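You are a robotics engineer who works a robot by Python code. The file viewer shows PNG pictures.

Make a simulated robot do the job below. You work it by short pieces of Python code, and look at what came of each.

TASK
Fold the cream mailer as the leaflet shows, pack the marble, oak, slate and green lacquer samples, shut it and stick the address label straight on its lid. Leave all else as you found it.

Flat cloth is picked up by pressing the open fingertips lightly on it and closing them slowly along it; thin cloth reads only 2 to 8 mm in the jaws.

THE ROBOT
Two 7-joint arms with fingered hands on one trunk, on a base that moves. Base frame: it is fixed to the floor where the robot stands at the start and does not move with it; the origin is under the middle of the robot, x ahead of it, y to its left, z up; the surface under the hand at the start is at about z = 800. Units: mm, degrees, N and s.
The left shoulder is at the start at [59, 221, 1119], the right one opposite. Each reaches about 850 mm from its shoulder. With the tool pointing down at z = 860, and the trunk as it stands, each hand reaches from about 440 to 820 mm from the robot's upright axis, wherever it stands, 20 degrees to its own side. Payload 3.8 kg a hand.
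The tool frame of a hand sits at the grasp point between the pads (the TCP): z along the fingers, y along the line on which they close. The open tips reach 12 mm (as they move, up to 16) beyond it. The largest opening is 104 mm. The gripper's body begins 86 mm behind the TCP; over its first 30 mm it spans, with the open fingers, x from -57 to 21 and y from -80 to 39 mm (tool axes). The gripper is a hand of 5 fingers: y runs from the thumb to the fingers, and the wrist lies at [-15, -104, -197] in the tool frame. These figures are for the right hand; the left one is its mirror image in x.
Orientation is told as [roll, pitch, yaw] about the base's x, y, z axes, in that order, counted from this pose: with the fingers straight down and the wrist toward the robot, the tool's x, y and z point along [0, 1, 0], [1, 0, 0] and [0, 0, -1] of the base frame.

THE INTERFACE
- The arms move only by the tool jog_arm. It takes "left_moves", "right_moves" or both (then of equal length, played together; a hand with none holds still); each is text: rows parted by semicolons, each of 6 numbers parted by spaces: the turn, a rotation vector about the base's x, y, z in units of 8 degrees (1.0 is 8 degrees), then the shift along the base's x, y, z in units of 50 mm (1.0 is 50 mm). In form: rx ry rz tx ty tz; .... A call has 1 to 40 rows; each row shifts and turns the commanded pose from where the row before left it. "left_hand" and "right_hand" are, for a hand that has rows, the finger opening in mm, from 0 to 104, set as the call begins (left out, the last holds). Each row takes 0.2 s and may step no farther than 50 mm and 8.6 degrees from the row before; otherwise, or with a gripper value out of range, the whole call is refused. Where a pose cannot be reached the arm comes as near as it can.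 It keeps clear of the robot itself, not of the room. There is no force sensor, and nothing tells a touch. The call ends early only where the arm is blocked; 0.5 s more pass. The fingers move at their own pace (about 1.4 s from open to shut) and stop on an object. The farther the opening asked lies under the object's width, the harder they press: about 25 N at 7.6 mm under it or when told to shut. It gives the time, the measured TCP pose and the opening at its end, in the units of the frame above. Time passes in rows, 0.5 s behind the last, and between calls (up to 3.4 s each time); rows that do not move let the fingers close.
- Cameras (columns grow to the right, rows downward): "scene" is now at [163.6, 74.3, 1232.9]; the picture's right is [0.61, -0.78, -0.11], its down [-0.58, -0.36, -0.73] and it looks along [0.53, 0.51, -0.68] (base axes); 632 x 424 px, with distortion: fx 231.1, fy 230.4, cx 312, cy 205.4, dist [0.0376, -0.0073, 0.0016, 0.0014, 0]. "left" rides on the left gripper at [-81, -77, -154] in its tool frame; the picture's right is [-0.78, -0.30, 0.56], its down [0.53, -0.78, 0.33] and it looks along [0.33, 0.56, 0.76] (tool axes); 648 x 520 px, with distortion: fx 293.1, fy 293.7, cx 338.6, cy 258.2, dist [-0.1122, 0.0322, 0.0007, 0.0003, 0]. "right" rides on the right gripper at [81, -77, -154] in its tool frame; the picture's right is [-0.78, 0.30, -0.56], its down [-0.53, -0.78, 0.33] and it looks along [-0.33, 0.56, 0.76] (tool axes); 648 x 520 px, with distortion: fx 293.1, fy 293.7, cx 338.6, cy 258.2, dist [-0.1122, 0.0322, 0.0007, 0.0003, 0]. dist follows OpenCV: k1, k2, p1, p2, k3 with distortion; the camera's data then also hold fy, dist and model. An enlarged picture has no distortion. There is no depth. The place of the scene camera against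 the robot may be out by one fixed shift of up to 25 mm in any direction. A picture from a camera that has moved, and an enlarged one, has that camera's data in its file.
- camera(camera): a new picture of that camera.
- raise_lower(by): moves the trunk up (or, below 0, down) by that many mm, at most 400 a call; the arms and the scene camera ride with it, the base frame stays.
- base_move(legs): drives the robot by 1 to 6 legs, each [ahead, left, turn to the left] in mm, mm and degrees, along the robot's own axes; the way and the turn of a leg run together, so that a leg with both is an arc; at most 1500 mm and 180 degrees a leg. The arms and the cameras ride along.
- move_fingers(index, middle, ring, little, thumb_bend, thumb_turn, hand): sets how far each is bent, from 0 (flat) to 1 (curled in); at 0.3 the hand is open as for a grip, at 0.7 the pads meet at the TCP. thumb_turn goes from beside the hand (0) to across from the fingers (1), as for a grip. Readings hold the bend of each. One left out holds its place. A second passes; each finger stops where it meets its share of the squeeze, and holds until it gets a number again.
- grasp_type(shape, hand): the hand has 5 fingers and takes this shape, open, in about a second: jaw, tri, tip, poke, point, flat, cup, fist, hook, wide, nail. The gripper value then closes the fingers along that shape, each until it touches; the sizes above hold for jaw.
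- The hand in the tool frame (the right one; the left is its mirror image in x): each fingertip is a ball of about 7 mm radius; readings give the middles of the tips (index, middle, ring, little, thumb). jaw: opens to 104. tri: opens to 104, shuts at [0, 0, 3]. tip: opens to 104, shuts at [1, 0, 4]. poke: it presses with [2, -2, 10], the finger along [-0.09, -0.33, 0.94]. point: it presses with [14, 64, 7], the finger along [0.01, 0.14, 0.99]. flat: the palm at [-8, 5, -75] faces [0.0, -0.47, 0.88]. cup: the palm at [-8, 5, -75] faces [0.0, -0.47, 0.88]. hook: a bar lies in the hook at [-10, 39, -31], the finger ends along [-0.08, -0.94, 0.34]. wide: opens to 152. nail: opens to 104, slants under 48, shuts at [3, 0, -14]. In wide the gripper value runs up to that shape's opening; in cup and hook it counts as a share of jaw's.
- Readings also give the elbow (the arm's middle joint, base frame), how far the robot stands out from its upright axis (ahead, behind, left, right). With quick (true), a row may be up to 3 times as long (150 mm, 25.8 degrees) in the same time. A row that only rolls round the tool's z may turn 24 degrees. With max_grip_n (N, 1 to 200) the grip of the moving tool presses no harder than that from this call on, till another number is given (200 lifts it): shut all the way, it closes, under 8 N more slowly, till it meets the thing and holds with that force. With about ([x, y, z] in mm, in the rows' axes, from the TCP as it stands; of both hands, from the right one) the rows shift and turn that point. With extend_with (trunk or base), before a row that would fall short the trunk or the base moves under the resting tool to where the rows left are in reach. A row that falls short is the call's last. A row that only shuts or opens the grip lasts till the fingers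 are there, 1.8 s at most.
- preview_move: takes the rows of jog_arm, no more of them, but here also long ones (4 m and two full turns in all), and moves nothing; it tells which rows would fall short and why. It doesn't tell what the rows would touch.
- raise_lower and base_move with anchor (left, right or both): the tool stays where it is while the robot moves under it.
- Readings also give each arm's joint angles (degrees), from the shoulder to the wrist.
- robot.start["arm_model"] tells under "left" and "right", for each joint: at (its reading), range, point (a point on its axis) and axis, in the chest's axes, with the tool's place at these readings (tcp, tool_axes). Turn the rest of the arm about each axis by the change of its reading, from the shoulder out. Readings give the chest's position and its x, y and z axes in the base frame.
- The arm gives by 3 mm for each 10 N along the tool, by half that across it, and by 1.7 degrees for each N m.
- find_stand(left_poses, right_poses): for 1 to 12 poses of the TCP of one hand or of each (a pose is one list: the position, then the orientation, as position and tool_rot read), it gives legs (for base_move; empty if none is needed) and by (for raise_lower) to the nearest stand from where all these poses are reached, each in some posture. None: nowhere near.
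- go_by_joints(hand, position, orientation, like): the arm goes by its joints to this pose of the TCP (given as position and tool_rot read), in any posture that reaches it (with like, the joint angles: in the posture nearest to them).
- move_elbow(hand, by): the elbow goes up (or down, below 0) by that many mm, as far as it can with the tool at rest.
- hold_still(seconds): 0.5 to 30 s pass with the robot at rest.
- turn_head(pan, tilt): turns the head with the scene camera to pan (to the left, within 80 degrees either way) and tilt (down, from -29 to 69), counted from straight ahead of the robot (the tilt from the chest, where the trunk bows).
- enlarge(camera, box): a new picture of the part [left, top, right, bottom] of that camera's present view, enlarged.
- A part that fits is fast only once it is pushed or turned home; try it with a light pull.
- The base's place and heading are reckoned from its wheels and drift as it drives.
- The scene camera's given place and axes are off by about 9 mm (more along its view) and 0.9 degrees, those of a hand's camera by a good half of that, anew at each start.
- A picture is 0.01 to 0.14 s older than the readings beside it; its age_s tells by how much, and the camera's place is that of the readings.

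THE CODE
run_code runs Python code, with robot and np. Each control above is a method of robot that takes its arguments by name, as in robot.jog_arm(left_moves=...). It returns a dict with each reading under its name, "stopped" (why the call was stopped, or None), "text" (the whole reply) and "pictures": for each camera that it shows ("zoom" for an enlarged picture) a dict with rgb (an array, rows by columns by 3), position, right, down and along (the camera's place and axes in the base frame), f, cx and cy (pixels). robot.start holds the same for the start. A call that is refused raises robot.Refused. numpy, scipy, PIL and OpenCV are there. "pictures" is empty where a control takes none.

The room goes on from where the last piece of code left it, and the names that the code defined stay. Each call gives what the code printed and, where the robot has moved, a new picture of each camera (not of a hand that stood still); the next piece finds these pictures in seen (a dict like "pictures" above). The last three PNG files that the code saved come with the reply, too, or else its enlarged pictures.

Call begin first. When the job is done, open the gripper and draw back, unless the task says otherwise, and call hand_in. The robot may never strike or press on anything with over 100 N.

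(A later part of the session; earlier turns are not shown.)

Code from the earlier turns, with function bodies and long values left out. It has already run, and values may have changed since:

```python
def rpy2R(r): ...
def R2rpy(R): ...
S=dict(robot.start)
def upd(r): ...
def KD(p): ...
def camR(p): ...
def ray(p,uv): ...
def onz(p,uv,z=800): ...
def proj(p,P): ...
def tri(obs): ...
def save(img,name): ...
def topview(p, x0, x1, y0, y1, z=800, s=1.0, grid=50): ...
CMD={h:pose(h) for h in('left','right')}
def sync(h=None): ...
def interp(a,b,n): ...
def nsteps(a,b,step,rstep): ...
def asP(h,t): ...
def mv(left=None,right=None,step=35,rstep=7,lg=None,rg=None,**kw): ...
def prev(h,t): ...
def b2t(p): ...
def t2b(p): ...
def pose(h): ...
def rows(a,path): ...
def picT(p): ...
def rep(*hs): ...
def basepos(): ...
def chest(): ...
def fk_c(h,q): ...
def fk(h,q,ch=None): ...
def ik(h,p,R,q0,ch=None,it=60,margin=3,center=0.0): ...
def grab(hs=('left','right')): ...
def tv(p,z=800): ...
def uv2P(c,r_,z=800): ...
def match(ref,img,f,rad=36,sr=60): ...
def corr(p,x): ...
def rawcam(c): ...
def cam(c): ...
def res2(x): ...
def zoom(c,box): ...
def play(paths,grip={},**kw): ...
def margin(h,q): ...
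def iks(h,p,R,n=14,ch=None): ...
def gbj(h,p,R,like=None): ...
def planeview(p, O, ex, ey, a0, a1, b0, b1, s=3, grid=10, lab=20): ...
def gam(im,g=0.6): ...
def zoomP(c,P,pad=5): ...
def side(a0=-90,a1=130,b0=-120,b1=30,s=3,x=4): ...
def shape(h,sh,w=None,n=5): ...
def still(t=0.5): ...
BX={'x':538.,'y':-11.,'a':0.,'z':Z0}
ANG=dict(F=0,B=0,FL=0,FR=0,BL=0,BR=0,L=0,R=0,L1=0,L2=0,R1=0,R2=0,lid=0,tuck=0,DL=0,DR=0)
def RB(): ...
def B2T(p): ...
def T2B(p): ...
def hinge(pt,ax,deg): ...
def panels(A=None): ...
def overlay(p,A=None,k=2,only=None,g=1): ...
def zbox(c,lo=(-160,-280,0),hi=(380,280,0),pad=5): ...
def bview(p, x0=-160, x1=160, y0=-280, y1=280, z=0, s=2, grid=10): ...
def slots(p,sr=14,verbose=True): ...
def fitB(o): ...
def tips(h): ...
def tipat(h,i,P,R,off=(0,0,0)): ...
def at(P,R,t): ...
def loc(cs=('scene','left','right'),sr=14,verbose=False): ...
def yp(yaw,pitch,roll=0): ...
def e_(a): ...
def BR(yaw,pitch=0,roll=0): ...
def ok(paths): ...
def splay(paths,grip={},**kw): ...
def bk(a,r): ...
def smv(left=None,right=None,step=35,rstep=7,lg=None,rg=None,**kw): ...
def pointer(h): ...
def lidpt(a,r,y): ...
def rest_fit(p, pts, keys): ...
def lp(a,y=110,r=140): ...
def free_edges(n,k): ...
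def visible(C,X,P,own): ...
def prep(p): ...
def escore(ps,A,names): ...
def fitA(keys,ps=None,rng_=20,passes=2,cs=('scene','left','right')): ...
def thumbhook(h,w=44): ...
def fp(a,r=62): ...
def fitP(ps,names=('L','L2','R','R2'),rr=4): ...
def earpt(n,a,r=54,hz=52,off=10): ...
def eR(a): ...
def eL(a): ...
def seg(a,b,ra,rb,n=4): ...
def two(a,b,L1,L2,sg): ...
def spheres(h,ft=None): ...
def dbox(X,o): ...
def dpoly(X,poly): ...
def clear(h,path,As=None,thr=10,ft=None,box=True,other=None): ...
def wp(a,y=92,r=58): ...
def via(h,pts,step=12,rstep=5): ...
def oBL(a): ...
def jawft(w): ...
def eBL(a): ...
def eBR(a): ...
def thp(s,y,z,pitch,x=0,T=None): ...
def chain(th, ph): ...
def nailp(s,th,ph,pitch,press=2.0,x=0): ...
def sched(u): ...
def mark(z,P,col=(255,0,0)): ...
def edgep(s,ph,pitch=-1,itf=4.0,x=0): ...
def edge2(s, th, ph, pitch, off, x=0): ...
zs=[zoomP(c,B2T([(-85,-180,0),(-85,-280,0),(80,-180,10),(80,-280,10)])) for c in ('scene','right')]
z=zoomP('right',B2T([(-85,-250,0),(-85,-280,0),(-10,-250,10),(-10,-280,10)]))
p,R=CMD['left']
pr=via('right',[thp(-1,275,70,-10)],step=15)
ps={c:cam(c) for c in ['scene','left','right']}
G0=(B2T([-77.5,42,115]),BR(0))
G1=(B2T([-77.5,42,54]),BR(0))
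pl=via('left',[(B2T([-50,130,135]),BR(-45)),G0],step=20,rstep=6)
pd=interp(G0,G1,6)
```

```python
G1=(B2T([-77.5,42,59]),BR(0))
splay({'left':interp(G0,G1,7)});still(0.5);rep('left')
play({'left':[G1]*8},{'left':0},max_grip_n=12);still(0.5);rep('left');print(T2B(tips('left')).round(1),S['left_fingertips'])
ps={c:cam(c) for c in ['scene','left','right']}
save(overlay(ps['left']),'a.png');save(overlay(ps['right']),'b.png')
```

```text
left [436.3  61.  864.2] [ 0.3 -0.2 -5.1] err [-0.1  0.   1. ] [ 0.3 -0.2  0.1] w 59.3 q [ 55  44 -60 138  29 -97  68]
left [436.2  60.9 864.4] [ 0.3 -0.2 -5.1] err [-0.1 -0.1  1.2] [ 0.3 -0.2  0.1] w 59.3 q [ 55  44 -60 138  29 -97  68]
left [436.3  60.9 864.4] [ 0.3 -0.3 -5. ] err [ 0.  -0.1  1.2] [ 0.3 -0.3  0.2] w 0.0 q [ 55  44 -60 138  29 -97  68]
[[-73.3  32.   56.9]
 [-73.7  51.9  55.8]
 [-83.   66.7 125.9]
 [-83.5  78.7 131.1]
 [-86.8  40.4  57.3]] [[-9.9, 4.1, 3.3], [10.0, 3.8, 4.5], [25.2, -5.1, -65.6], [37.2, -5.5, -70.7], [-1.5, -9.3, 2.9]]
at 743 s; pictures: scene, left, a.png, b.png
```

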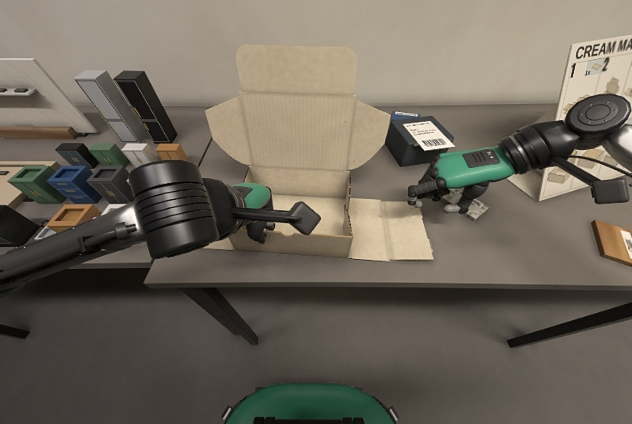

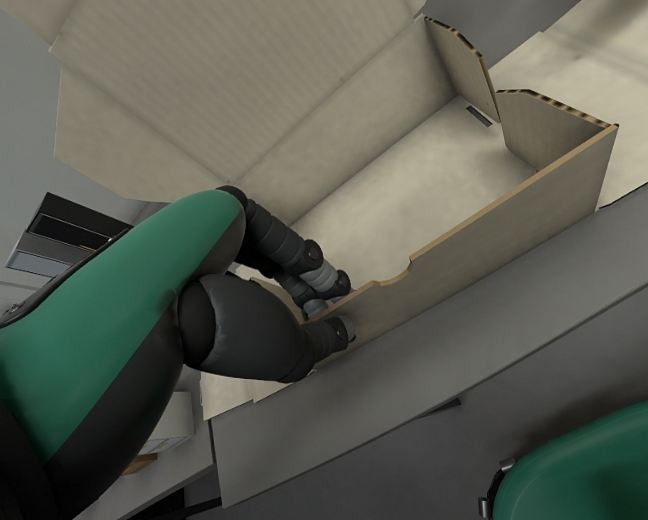

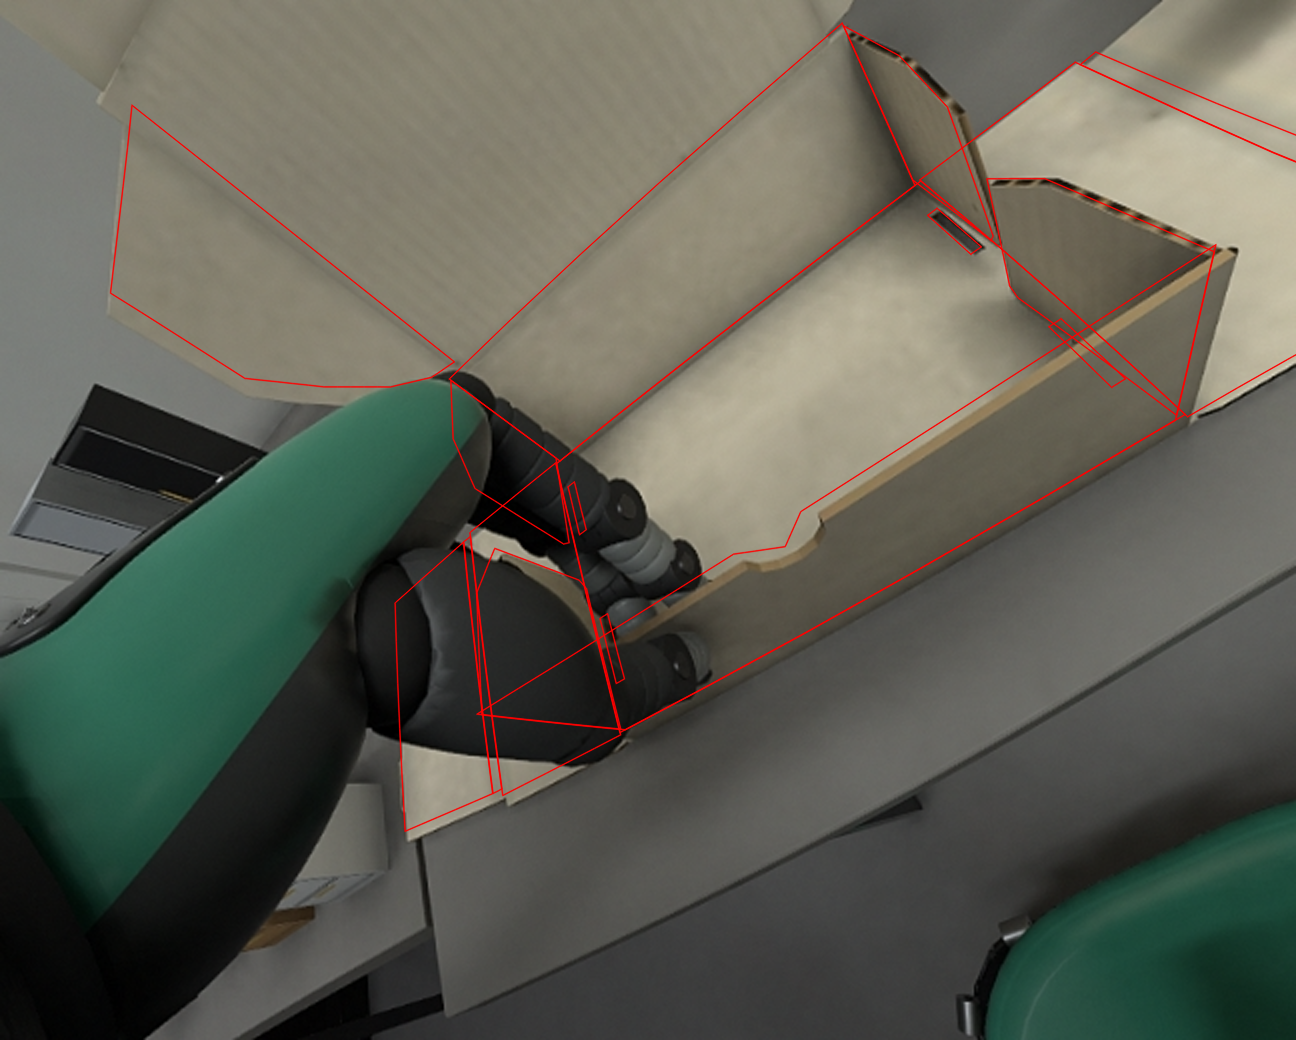

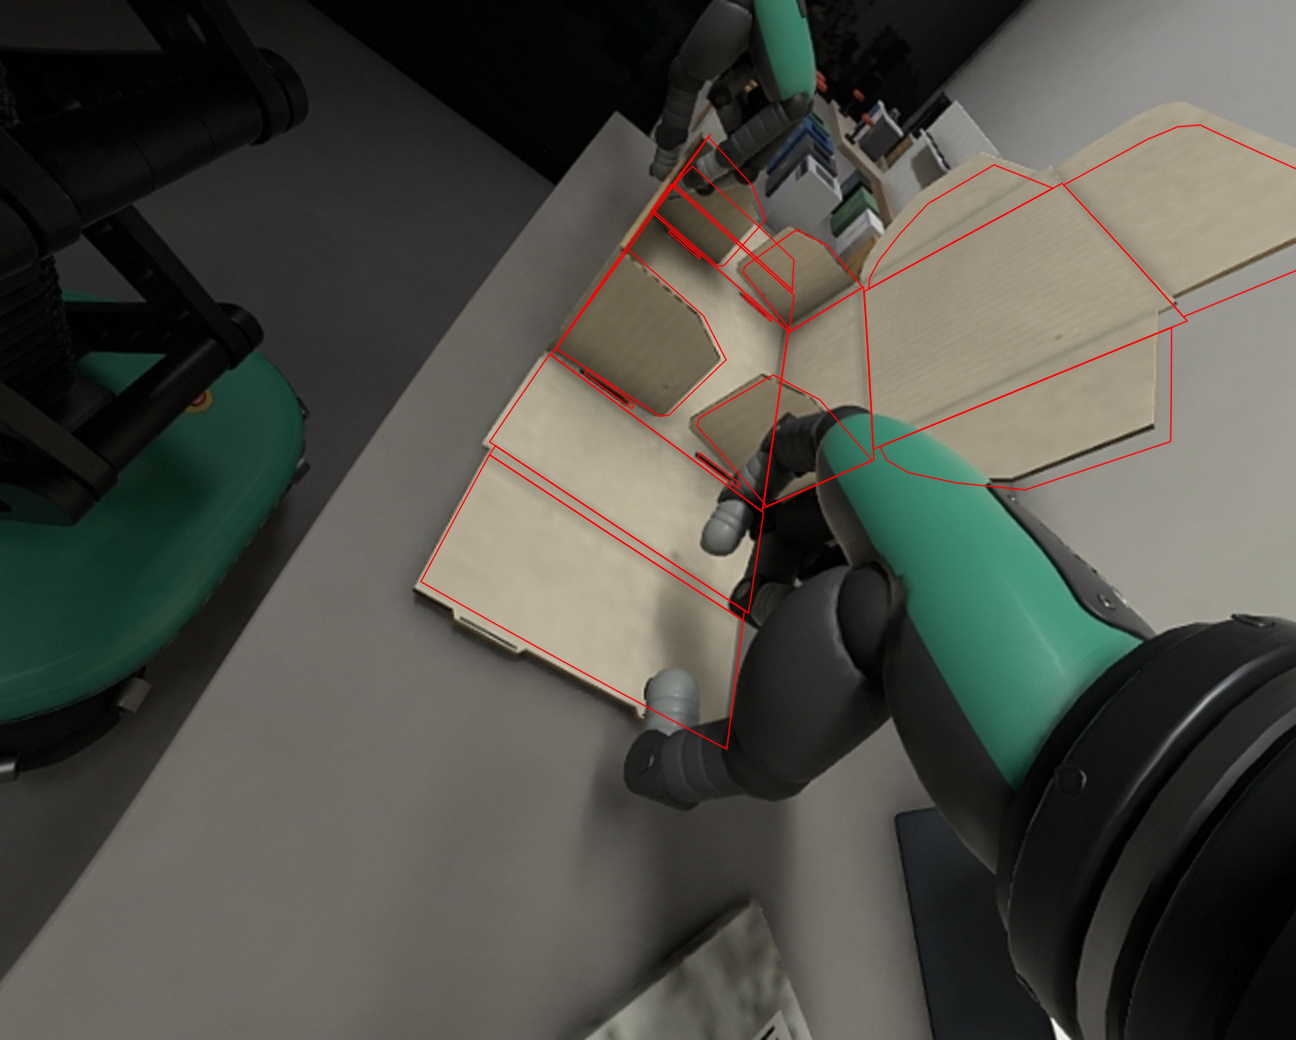

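```python
fitP([prep(p) for p in ps.values()],names=('L','L2','F','R','FR','BR','R2'),rr=4)
def movebox(h,x,y,a,step=4,dz=0):
    p,R=CMD[h];pb=T2B(p);Rb=RB().T@R;old=dict(BX)
    n=int(max(np.hypot(x-old['x'],y-old['y'])/step,abs(a-old['a'])/1.0,2))+1;path=[]
    for t in np.linspace(0,1,n+1)[1:]:
        BX.update(x=old['x']+t*(x-old['x']),y=old['y']+t*(y-old['y']),a=old['a']+t*(a-old['a']))
        path.append((B2T(pb)+[0,0,dz if t<1 else 0],RB()@Rb))
    splay({h:path});still(0.5);rep(h)
movebox('left',512,-18,-1)
ps={c:cam(c) for c in ['scene','left','right']}
fitP([prep(p) for p in ps.values()],names=('L','L2','F','R','FR','BR','R2'),rr=4)
THR=thumbhook('right')
save(overlay(ps['scene']),'a.png');save(overlay(ps['right']),'b.png')
```

```text
box {'x': 507.4, 'y': 11.1, 'a': -4.9, 'z': 804.2}
left [436.9  27.  863.8] [ 0.2  0.1 -1.5] err [-0.8  0.1  0.6] [ 0.2  0.1 -0.2] w 0.0 q [  57   35  -64  134   25 -104   72]
left [437.   27.  863.9] [ 0.2  0.1 -1.6] err [-0.7  0.1  0.7] [ 0.2  0.1 -0.3] w 0.0 q [  57   35  -64  134   25 -104   72]
box {'x': 510.8, 'y': -17.8, 'a': -0.6, 'z': 804.2}
[[5.2, -8.3, -53.8], [-8.7, -3.6, -46.2], [-25.0, -6.9, -54.6], [-37.3, -8.1, -62.3], [1.4, -29.8, -14.7]] [0.97, 0.93, 0.95, 0.96, 0.4, 1.0]
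at 751 s; pictures: scene, right, left, a.png, b.png
```

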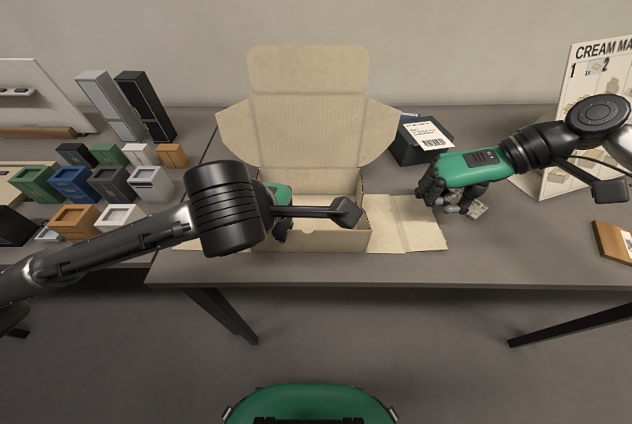

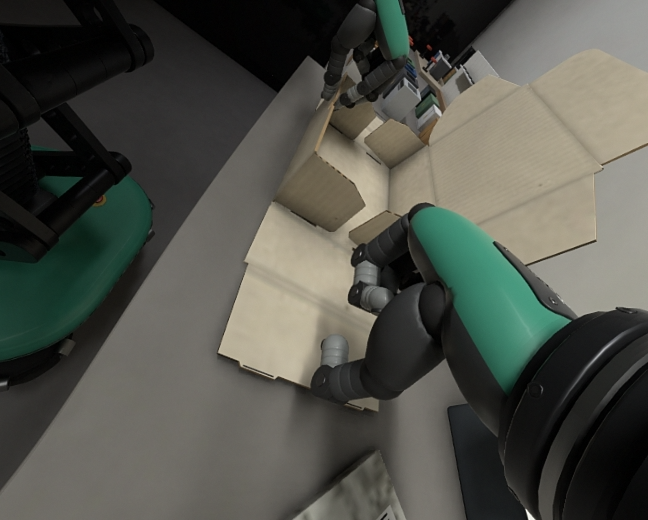

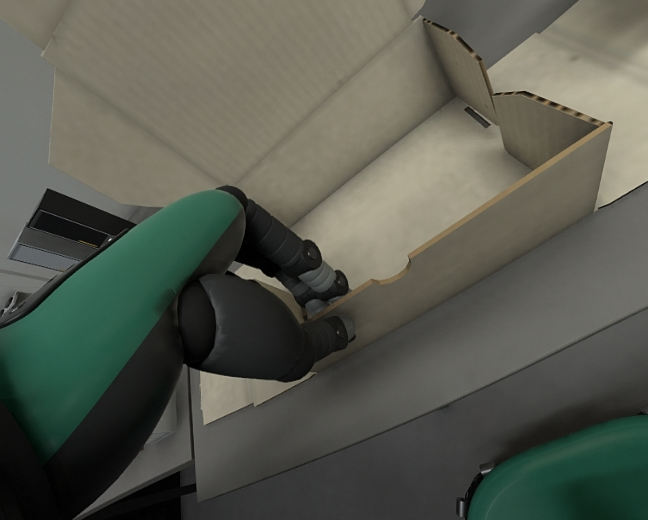

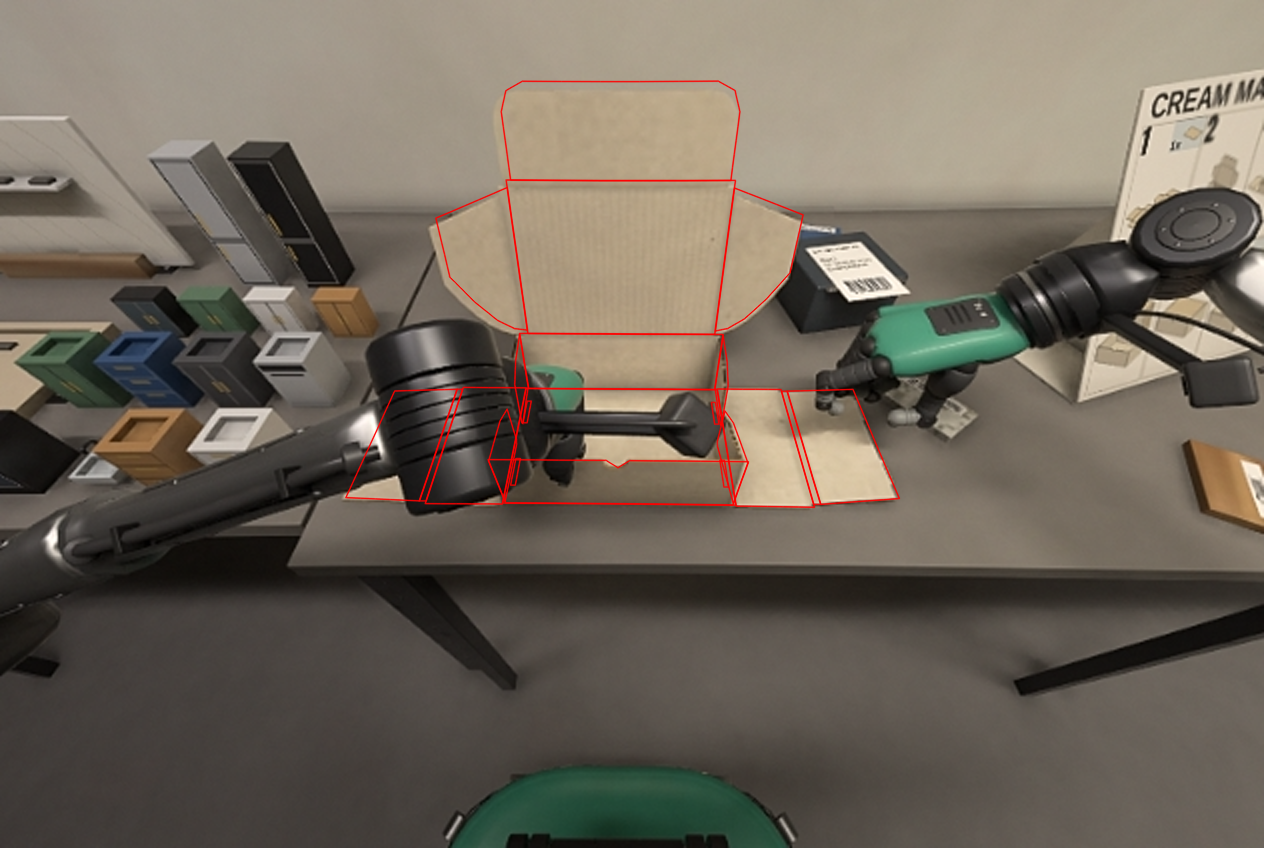

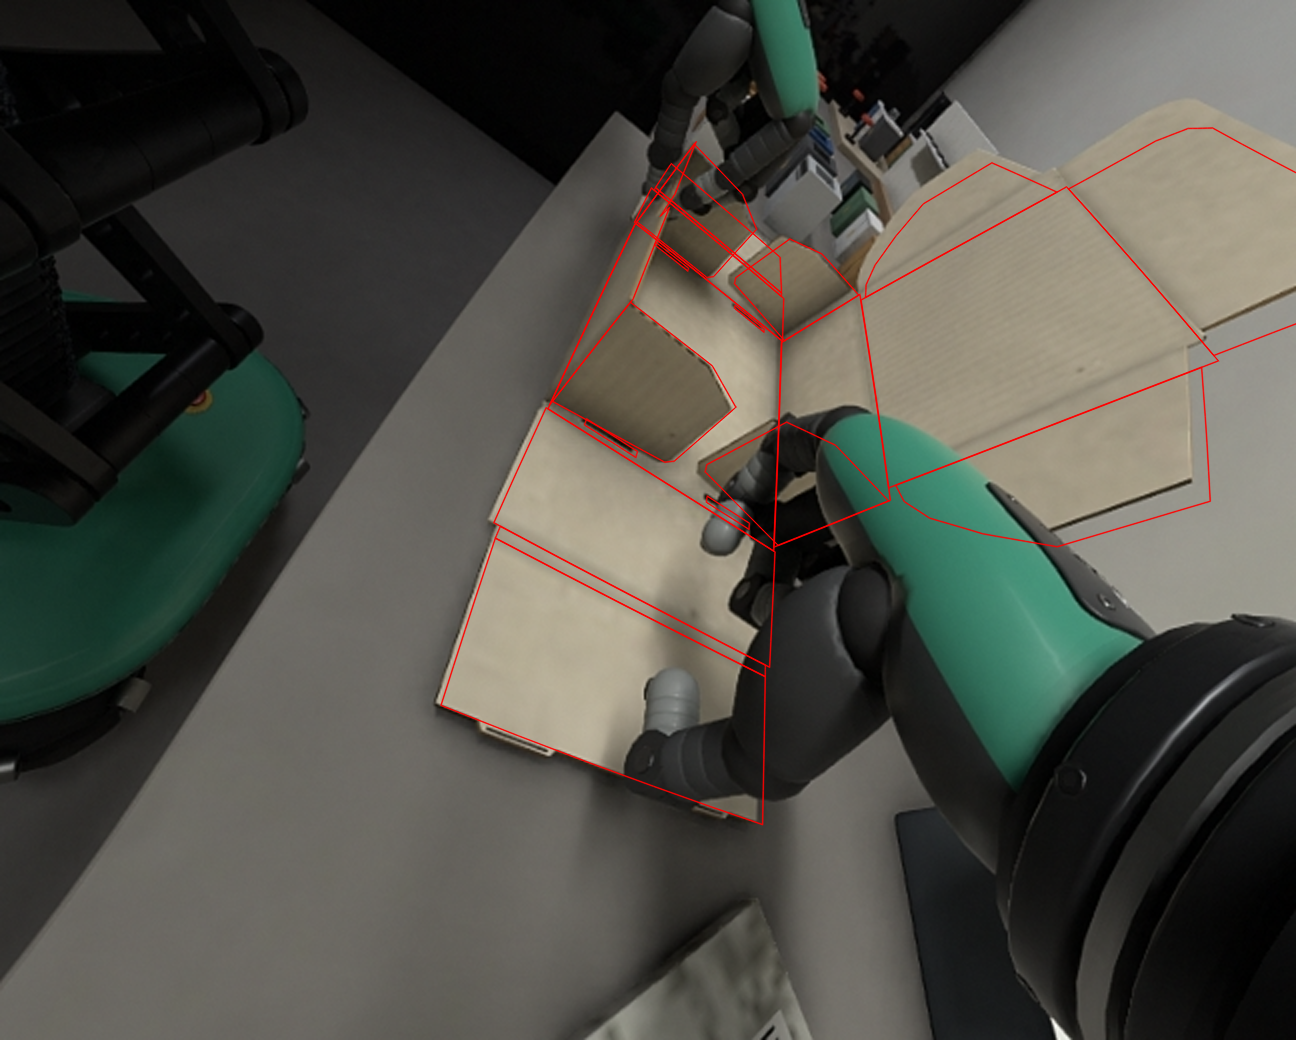

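```python
ANG.update(B=82,lid=1)
HOLD={'left':CMD['left']}
def tilt(h,tau):
    p,R=HOLD[h];M=hinge([79,0,-3],[0,1,0],tau)
    pb=(M@np.r_[T2B(p),1])[:3];return (B2T(pb),RB()@M[:3,:3]@RB().T@R)
print(T2B(tilt('left',5)[0]))
pr=via('right',[thp(-1,290,45,-5,x=-8),thp(-1,283,10,-5,x=-8)],step=12)+[thp(-1,281,z,-5,x=-8) for z in (8,6,5,5)]
clear('right',pr,thr=15)
splay({'right':pr})
splay({'left':[tilt('left',t) for t in np.arange(0.5,5.6,0.5)]});still(0.5);rep()
print(T2B(tips('right'))[4].round(1))
z=zoomP('right',B2T([(-85,-240,0),(-85,-300,0),(20,-240,20),(20,-300,20)]));save(gam(z['rgb'],0.6),'a.png')
z=zoomP('scene',B2T([(-85,-100,0),(-85,-310,0),(60,-100,50),(60,-310,50)]));save(gam(z['rgb'],0.7),'b.png')
```

```text
[-67.6  43.9  72.1]
clear right {'thumb/table': (1, 10), 'thumb/R2': (6, 7), 'index/R2': (7, 9), 'middle/R2': (7, 9), 'ring/R2': (7, 9), 'little/R2': (15, 10)}
right [ 502.6 -265.6  795.7] [-0.2 -5.  89.5] err [ 1.   2.1 -1.4] [-0.  -0.2  0.1] w 34.6 q [ 43  58 -37  92 104 -77 -74]
left [443.1  26.9 880.2] [ 0.1  5.4 -1.2] err [-1.2  0.1  2.7] [ 0.2 -0.1  0.1] w 0.0 q [  59   32  -59  130   33 -107   69]
left [443.   27.  880.2] [ 0.1  5.3 -1.2] err [-1.3  0.1  2.7] [ 0.2 -0.2  0.1] w 0.0 q [  59   32  -59  130   33 -107   69]
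right [ 502.5 -265.7  795.7] [-0.2 -5.  89.5] err [ 1.   2.  -1.4] [-0.  -0.2  0.1] w 34.6 q [ 43  58 -37  92 104 -77 -74]
[  -7.  -279.     3.6]
at 757 s; pictures: scene, right, left, a.png, b.png
```

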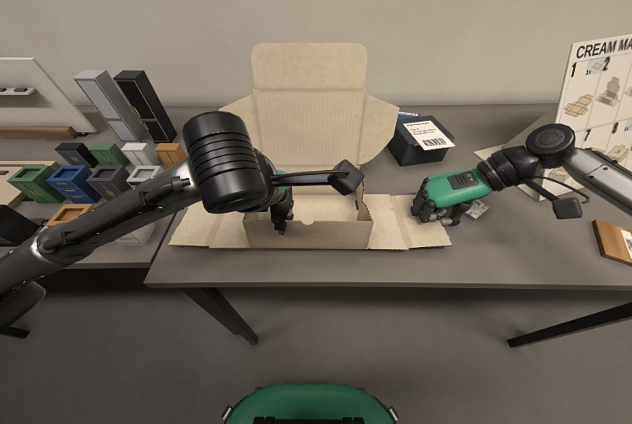

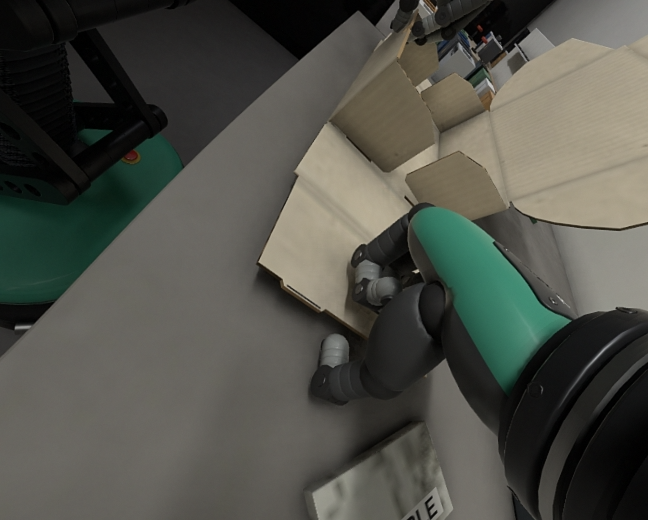

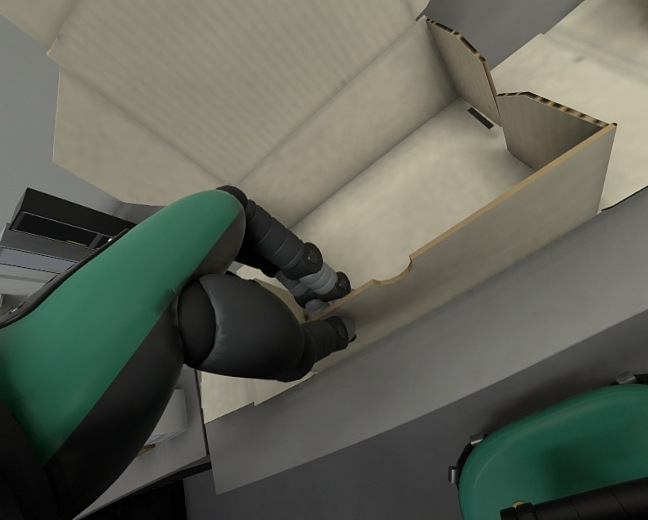

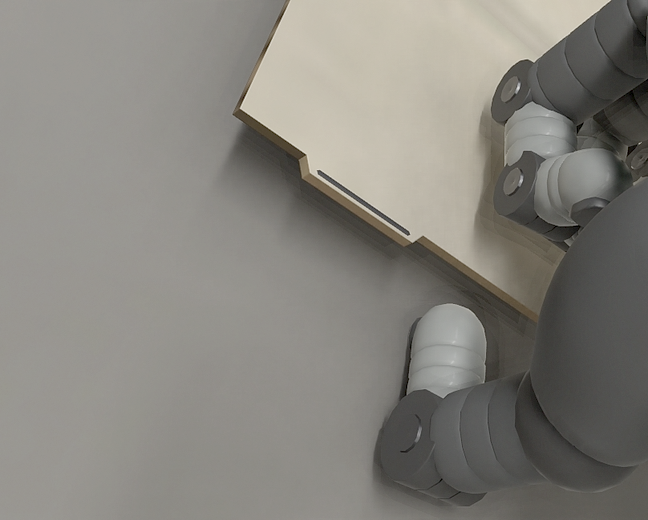

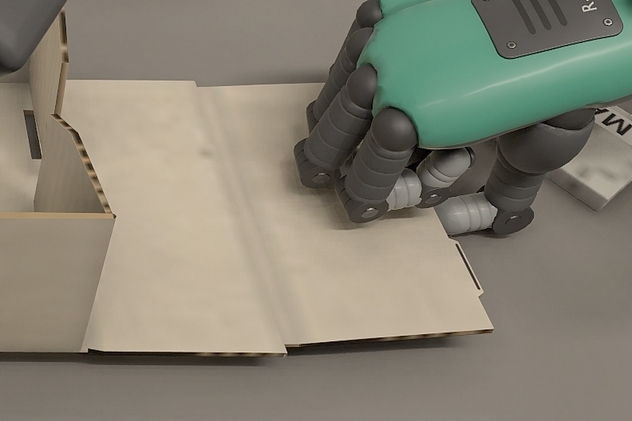

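```python
z1=zoomP('right',B2T([(-85,-240,0),(-85,-300,0),(20,-240,20),(20,-300,20)]))
z2=zoomP('scene',B2T([(-85,-100,0),(-85,-310,0),(60,-100,50),(60,-310,50)]))
for a,b in [((239,107),(493,329)),((305,156),(480,296)),((421,236),(452,239))]:
    r=tri([(z1,a),(z2,b)]);print(r if not isinstance(r,tuple) else (T2B(r[0]).round(1),r[1:]))
    if not isinstance(r,tuple): print(T2B(r).round(1))
```

```text
(array([ -70.6, -265.1,   19.4]), ([1.2885449074388278, 1.288544907438902],))
(array([ -55.4, -266.1,   18.4]), ([1.3013168625792817, 1.301316862579199],))
(array([ -26.1, -266.3,   15.4]), ([0.951732688550965, 0.9517326885508891],))
at 757 s; pictures: 1119_zoom.png, 1121_zoom.png
```

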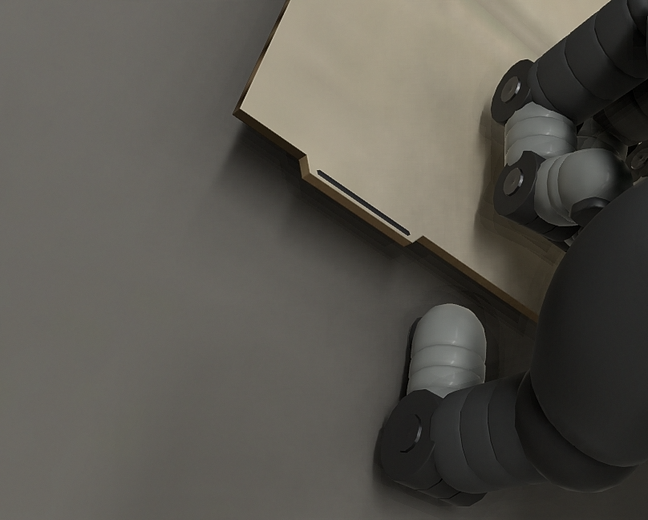

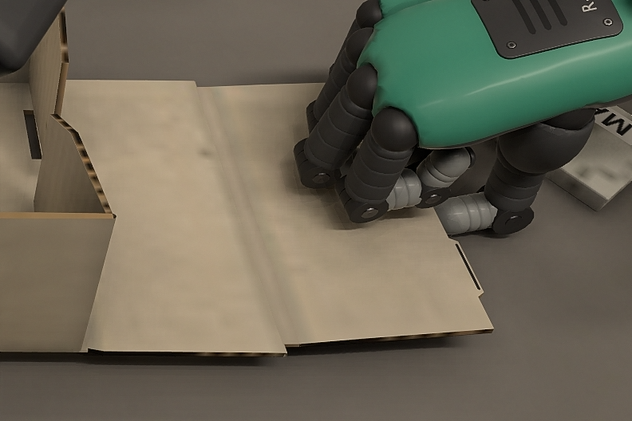

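```python
def ballpt(th,ph,rho,off=10.5):
    a=np.radians(th+ph);d=np.array([np.cos(a),np.sin(a)]);n=np.array([-d[1],d[0]])
    return chain(th,ph)[1]+rho*d-off*n
def under(s,th,ph,rho,pitch,x=-8):
    b=ballpt(th,ph,rho);return thp(s,b[0],b[1],pitch,x)
splay({'right':[thp(-1,y,5,-5,x=-8) for y in np.arange(279,255,-2.0)]})
a=CMD['right'];b=under(-1,7,17,59,-7)
print(T2B(b[0]+b[1]@THR))
splay({'right':interp(a,b,11),'left':[tilt('left',t) for t in np.arange(5,-0.1,-0.5)]});still(0.5);rep()
ANG.update(R=7,R1=8.5,R2=8.5)
z=zoomP('scene',B2T([(-85,-100,0),(-85,-310,0),(60,-100,50),(60,-310,50)]));save(overlay(z,k=1,only=['R','R1','R2']),'b.png')
KS=np.array([[7,17,59,-7],[14,20,58,-9],[33,24,58,-12],[60,31,60,-18],[74,38,61,-22],[76,50,62,-22],[75,70,62,-22],[72,88,62,-20]],float)
def ks(u): return [np.interp(u,np.arange(len(KS)),KS[:,i]) for i in range(4)]
us=np.arange(0,7.01,0.25)
clear('right',[under(-1,*ks(u)) for u in us],As=[{'R':ks(u)[0],'R1':ks(u)[1]/2,'R2':ks(u)[1]/2} for u in us],thr=15)
```

```text
right [ 502.1 -242.6  796.3] [-0.2 -5.  89.5] err [ 0.3  1.1 -0.8] [-0.  -0.2  0.1] w 34.3 q [ 44  57 -38  94 102 -76 -70]
[  -8.  -251.4   25.2]
right [ 501.3 -237.1  816.6] [-0.1 -7.  89.3] err [-0.6  0.5 -1.8] [-0.  -0.1 -0.1] w 34.9 q [ 44  57 -37  95 104 -77 -69]
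left [436.1  27.7 864.2] [ 0.3 -0.1 -1.2] err [-1.5  0.8  1. ] [ 0.3 -0.1  0.1] w 0.0 q [  57   35  -64  134   25 -104   72]
left [436.2  27.7 864.2] [ 0.3 -0.1 -1.2] err [-1.5  0.8  1. ] [ 0.3 -0.1  0.1] w 0.0 q [  57   35  -64  134   25 -104   72]
right [ 501.1 -237.2  816.4] [-0.1 -7.  89.3] err [-0.8  0.5 -2. ] [-0.  -0.1 -0.1] w 34.9 q [ 44  57 -37  95 104 -77 -69]
clear right {'thumb/R2': (1, 0), 'index/R2': (9, 0), 'middle/R2': (9, 0), 'ring/R2': (9, 0), 'little/R2': (13, 11)}
at 762 s; pictures: scene, right, left, b.png
```

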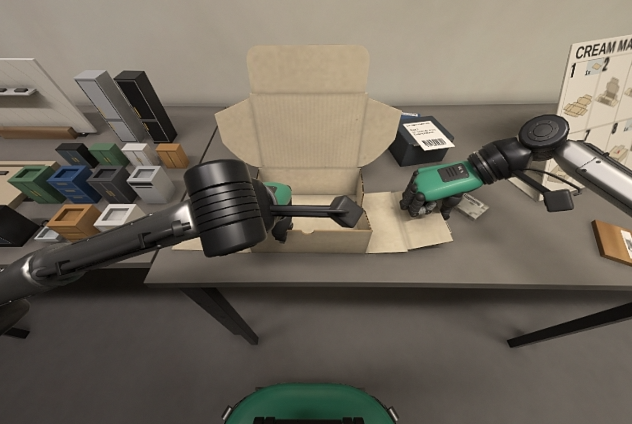

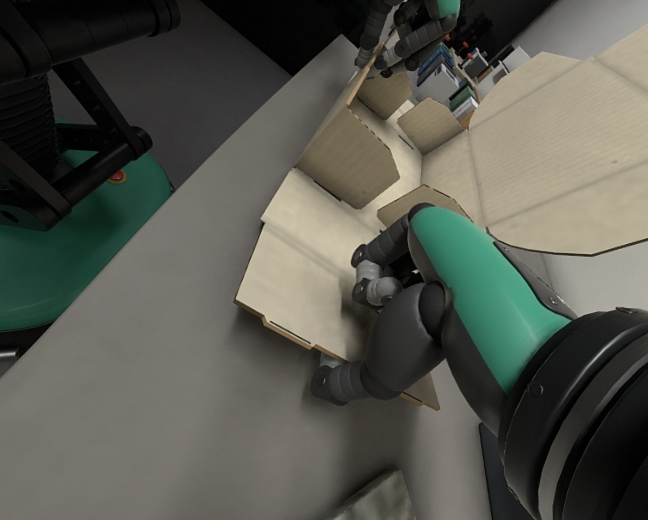

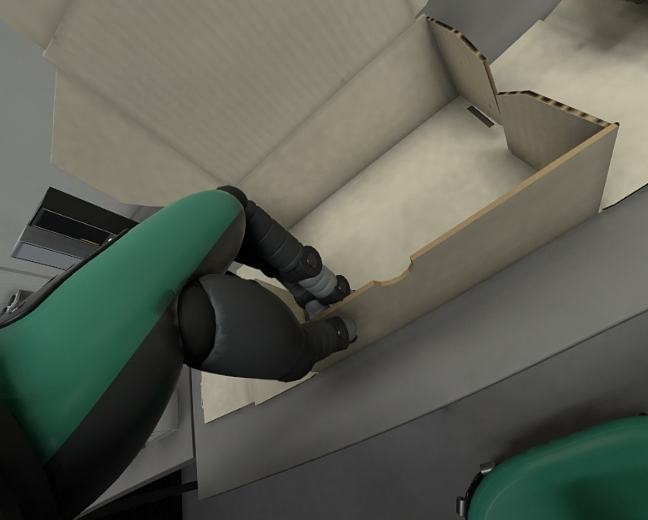

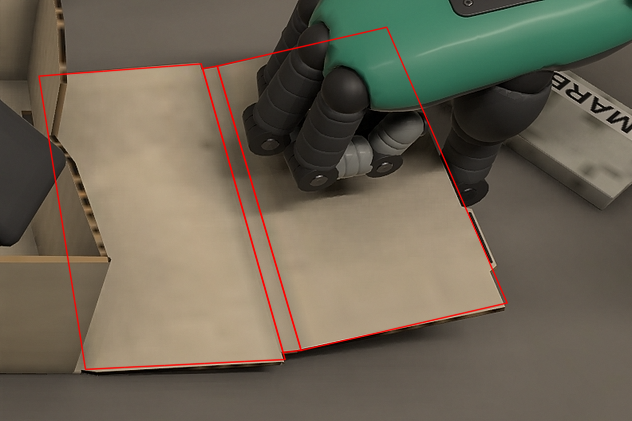

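```python
KS=np.array([[7,17,59,-7],[14,20,56,-9],[33,24,53,-12],[60,31,53,-18],[74,38,55,-22],[76,50,57,-22],[75,70,58,-22],[72,88,58,-20]],float)
def kpath(s,u0,u1,step=6): return [under(s,*ks(u)) for u in np.linspace(u0,u1,int(abs(u1-u0)*12)+1)[1:]]
splay({'right':kpath(-1,0,3)});still(0.5);rep()
ANG.update(R=60,R1=15.5,R2=15.5)
ps={c:cam(c) for c in ['scene','left','right']}
fitA(['R','R2','R','R2'],ps=list(ps.values()),rng_=10)
save(overlay(ps['scene'])[150:600,400:1100],'a.png');save(overlay(ps['left']),'b.png');save(overlay(ps['right']),'c.png')
```

```text
right [ 502.7 -145.   921.6] [  0.  -18.1  89.5] err [-0.1  1.2 -1.8] [ 0.1 -0.   0.1] w 35.0 q [ 52  51 -34 102 109 -76 -56]
left [436.3  27.7 864.3] [ 0.3 -0.1 -1.2] err [-1.4  0.8  1.1] [ 0.3 -0.1  0.1] w 0.0 q [  57   35  -64  134   25 -104   72]
right [ 502.8 -144.9  921.5] [  0.  -18.2  89.5] err [-0.   1.3 -1.9] [ 0.2 -0.   0.1] w 35.0 q [ 52  51 -34 102 109 -76 -56]
{'R': 62.0, 'R2': 14.0}
at 771 s; pictures: scene, right, a.png, b.png, c.png
```

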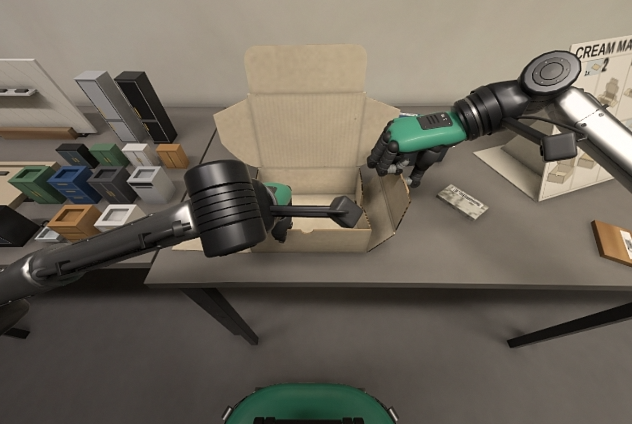

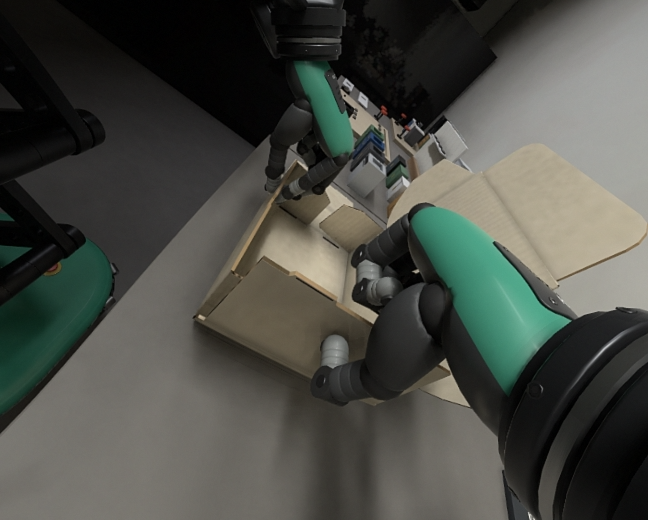

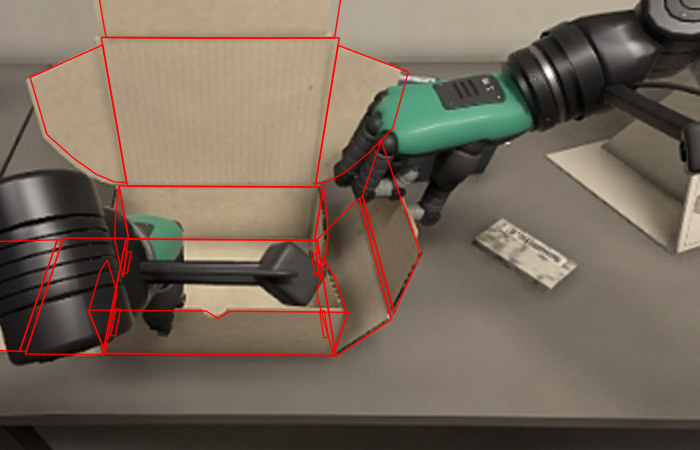

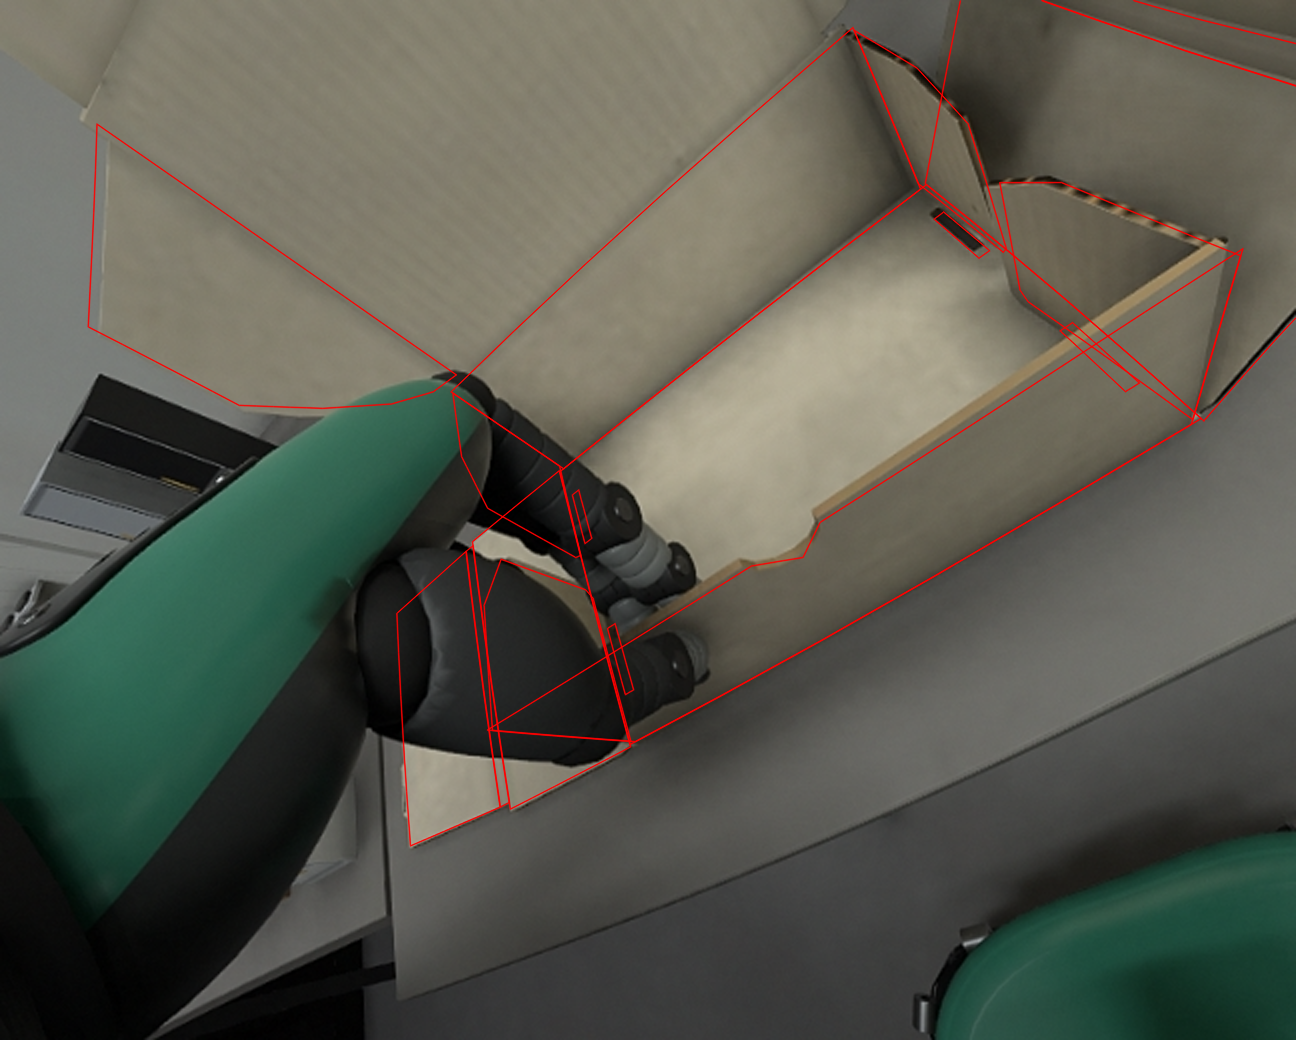

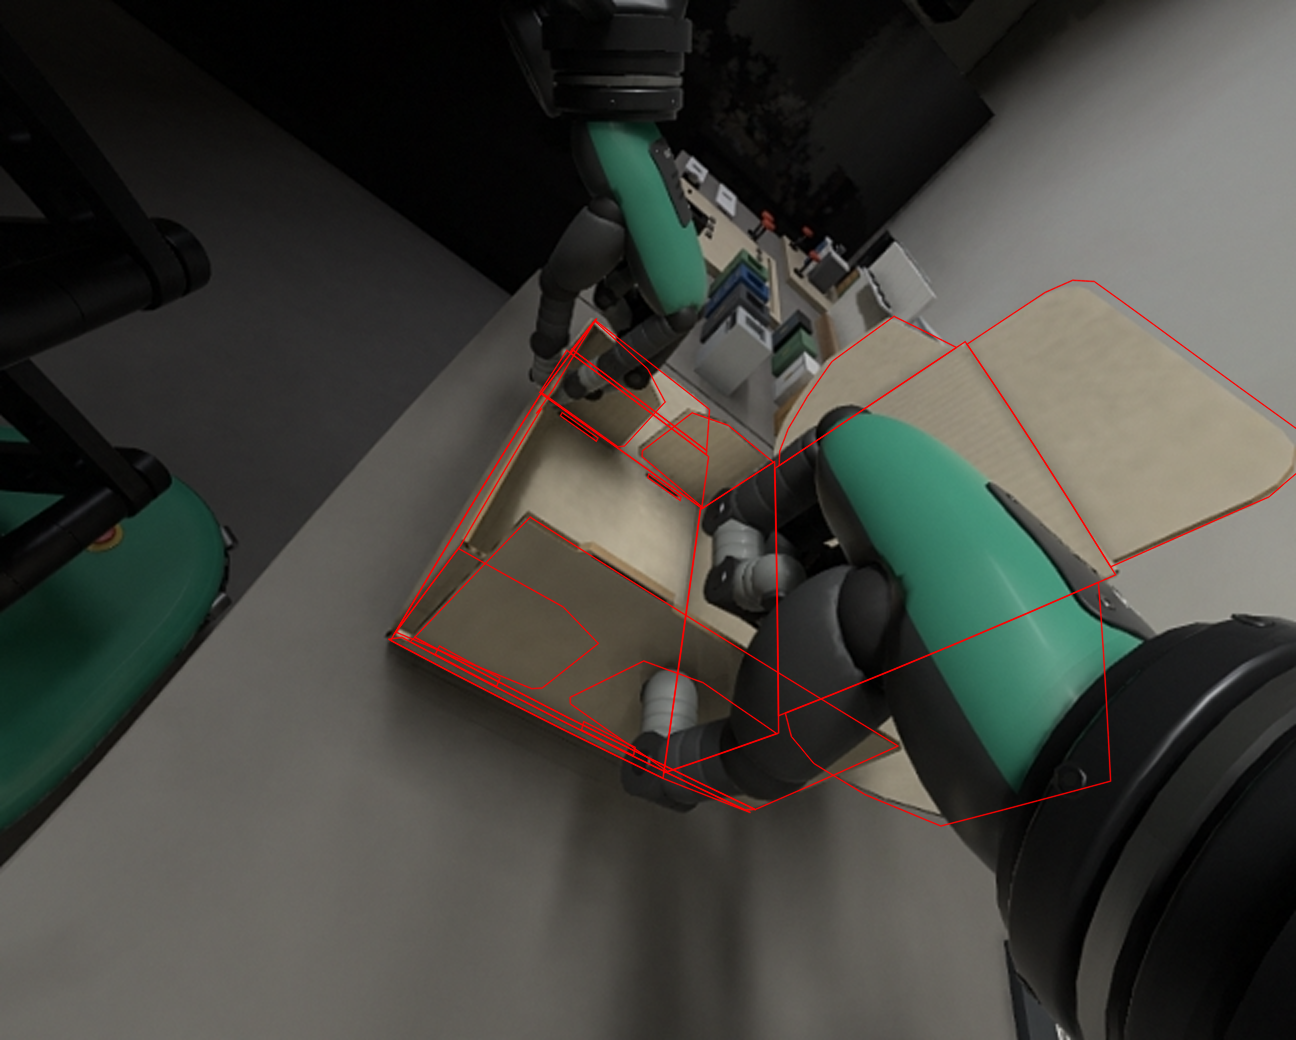

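```python
pth=kpath(-1,3,7)
clear('right',pth,thr=25,box=False)
splay({'right':pth[:24]});splay({'right':pth[24:]});still(0.5);rep()
ANG.update(R=72,R1=44,R2=44)
ps={c:cam(c) for c in ['scene','left','right']}
fitA(['R','R2','R','R2'],ps=list(ps.values()),rng_=12)
save(overlay(ps['scene'])[150:600,400:1100],'a.png');save(overlay(ps['left']),'b.png');save(overlay(ps['right']),'c.png')
```

```text
clear right {}
right [504.5 -88.3 931.4] [  0.  -21.8  89.6] err [ 1.1  1.  -1.3] [-0.2  0.   0.2] w 34.5 q [ 53  44 -37 103 106 -72 -51]
right [504.8 -65.5 906.6] [  0.1 -19.9  89.5] err [ 1.2  1.4 -0.4] [-0.1  0.1  0.1] w 34.2 q [ 53  42 -40 102 102 -70 -50]
left [436.9  29.  864.2] [ 0.4 -0.1 -1.2] err [-0.8  2.1  1. ] [ 0.4 -0.1  0.1] w 0.0 q [  57   35  -64  134   25 -104   72]
right [504.8 -65.4 906.3] [  0.1 -19.9  89.5] err [ 1.1  1.5 -0.7] [-0.1  0.1  0.1] w 33.9 q [ 53  42 -40 102 102 -70 -50]
{'R': 93.0, 'R2': 46.5}
at 781 s; pictures: scene, right, a.png, b.png, c.png
```

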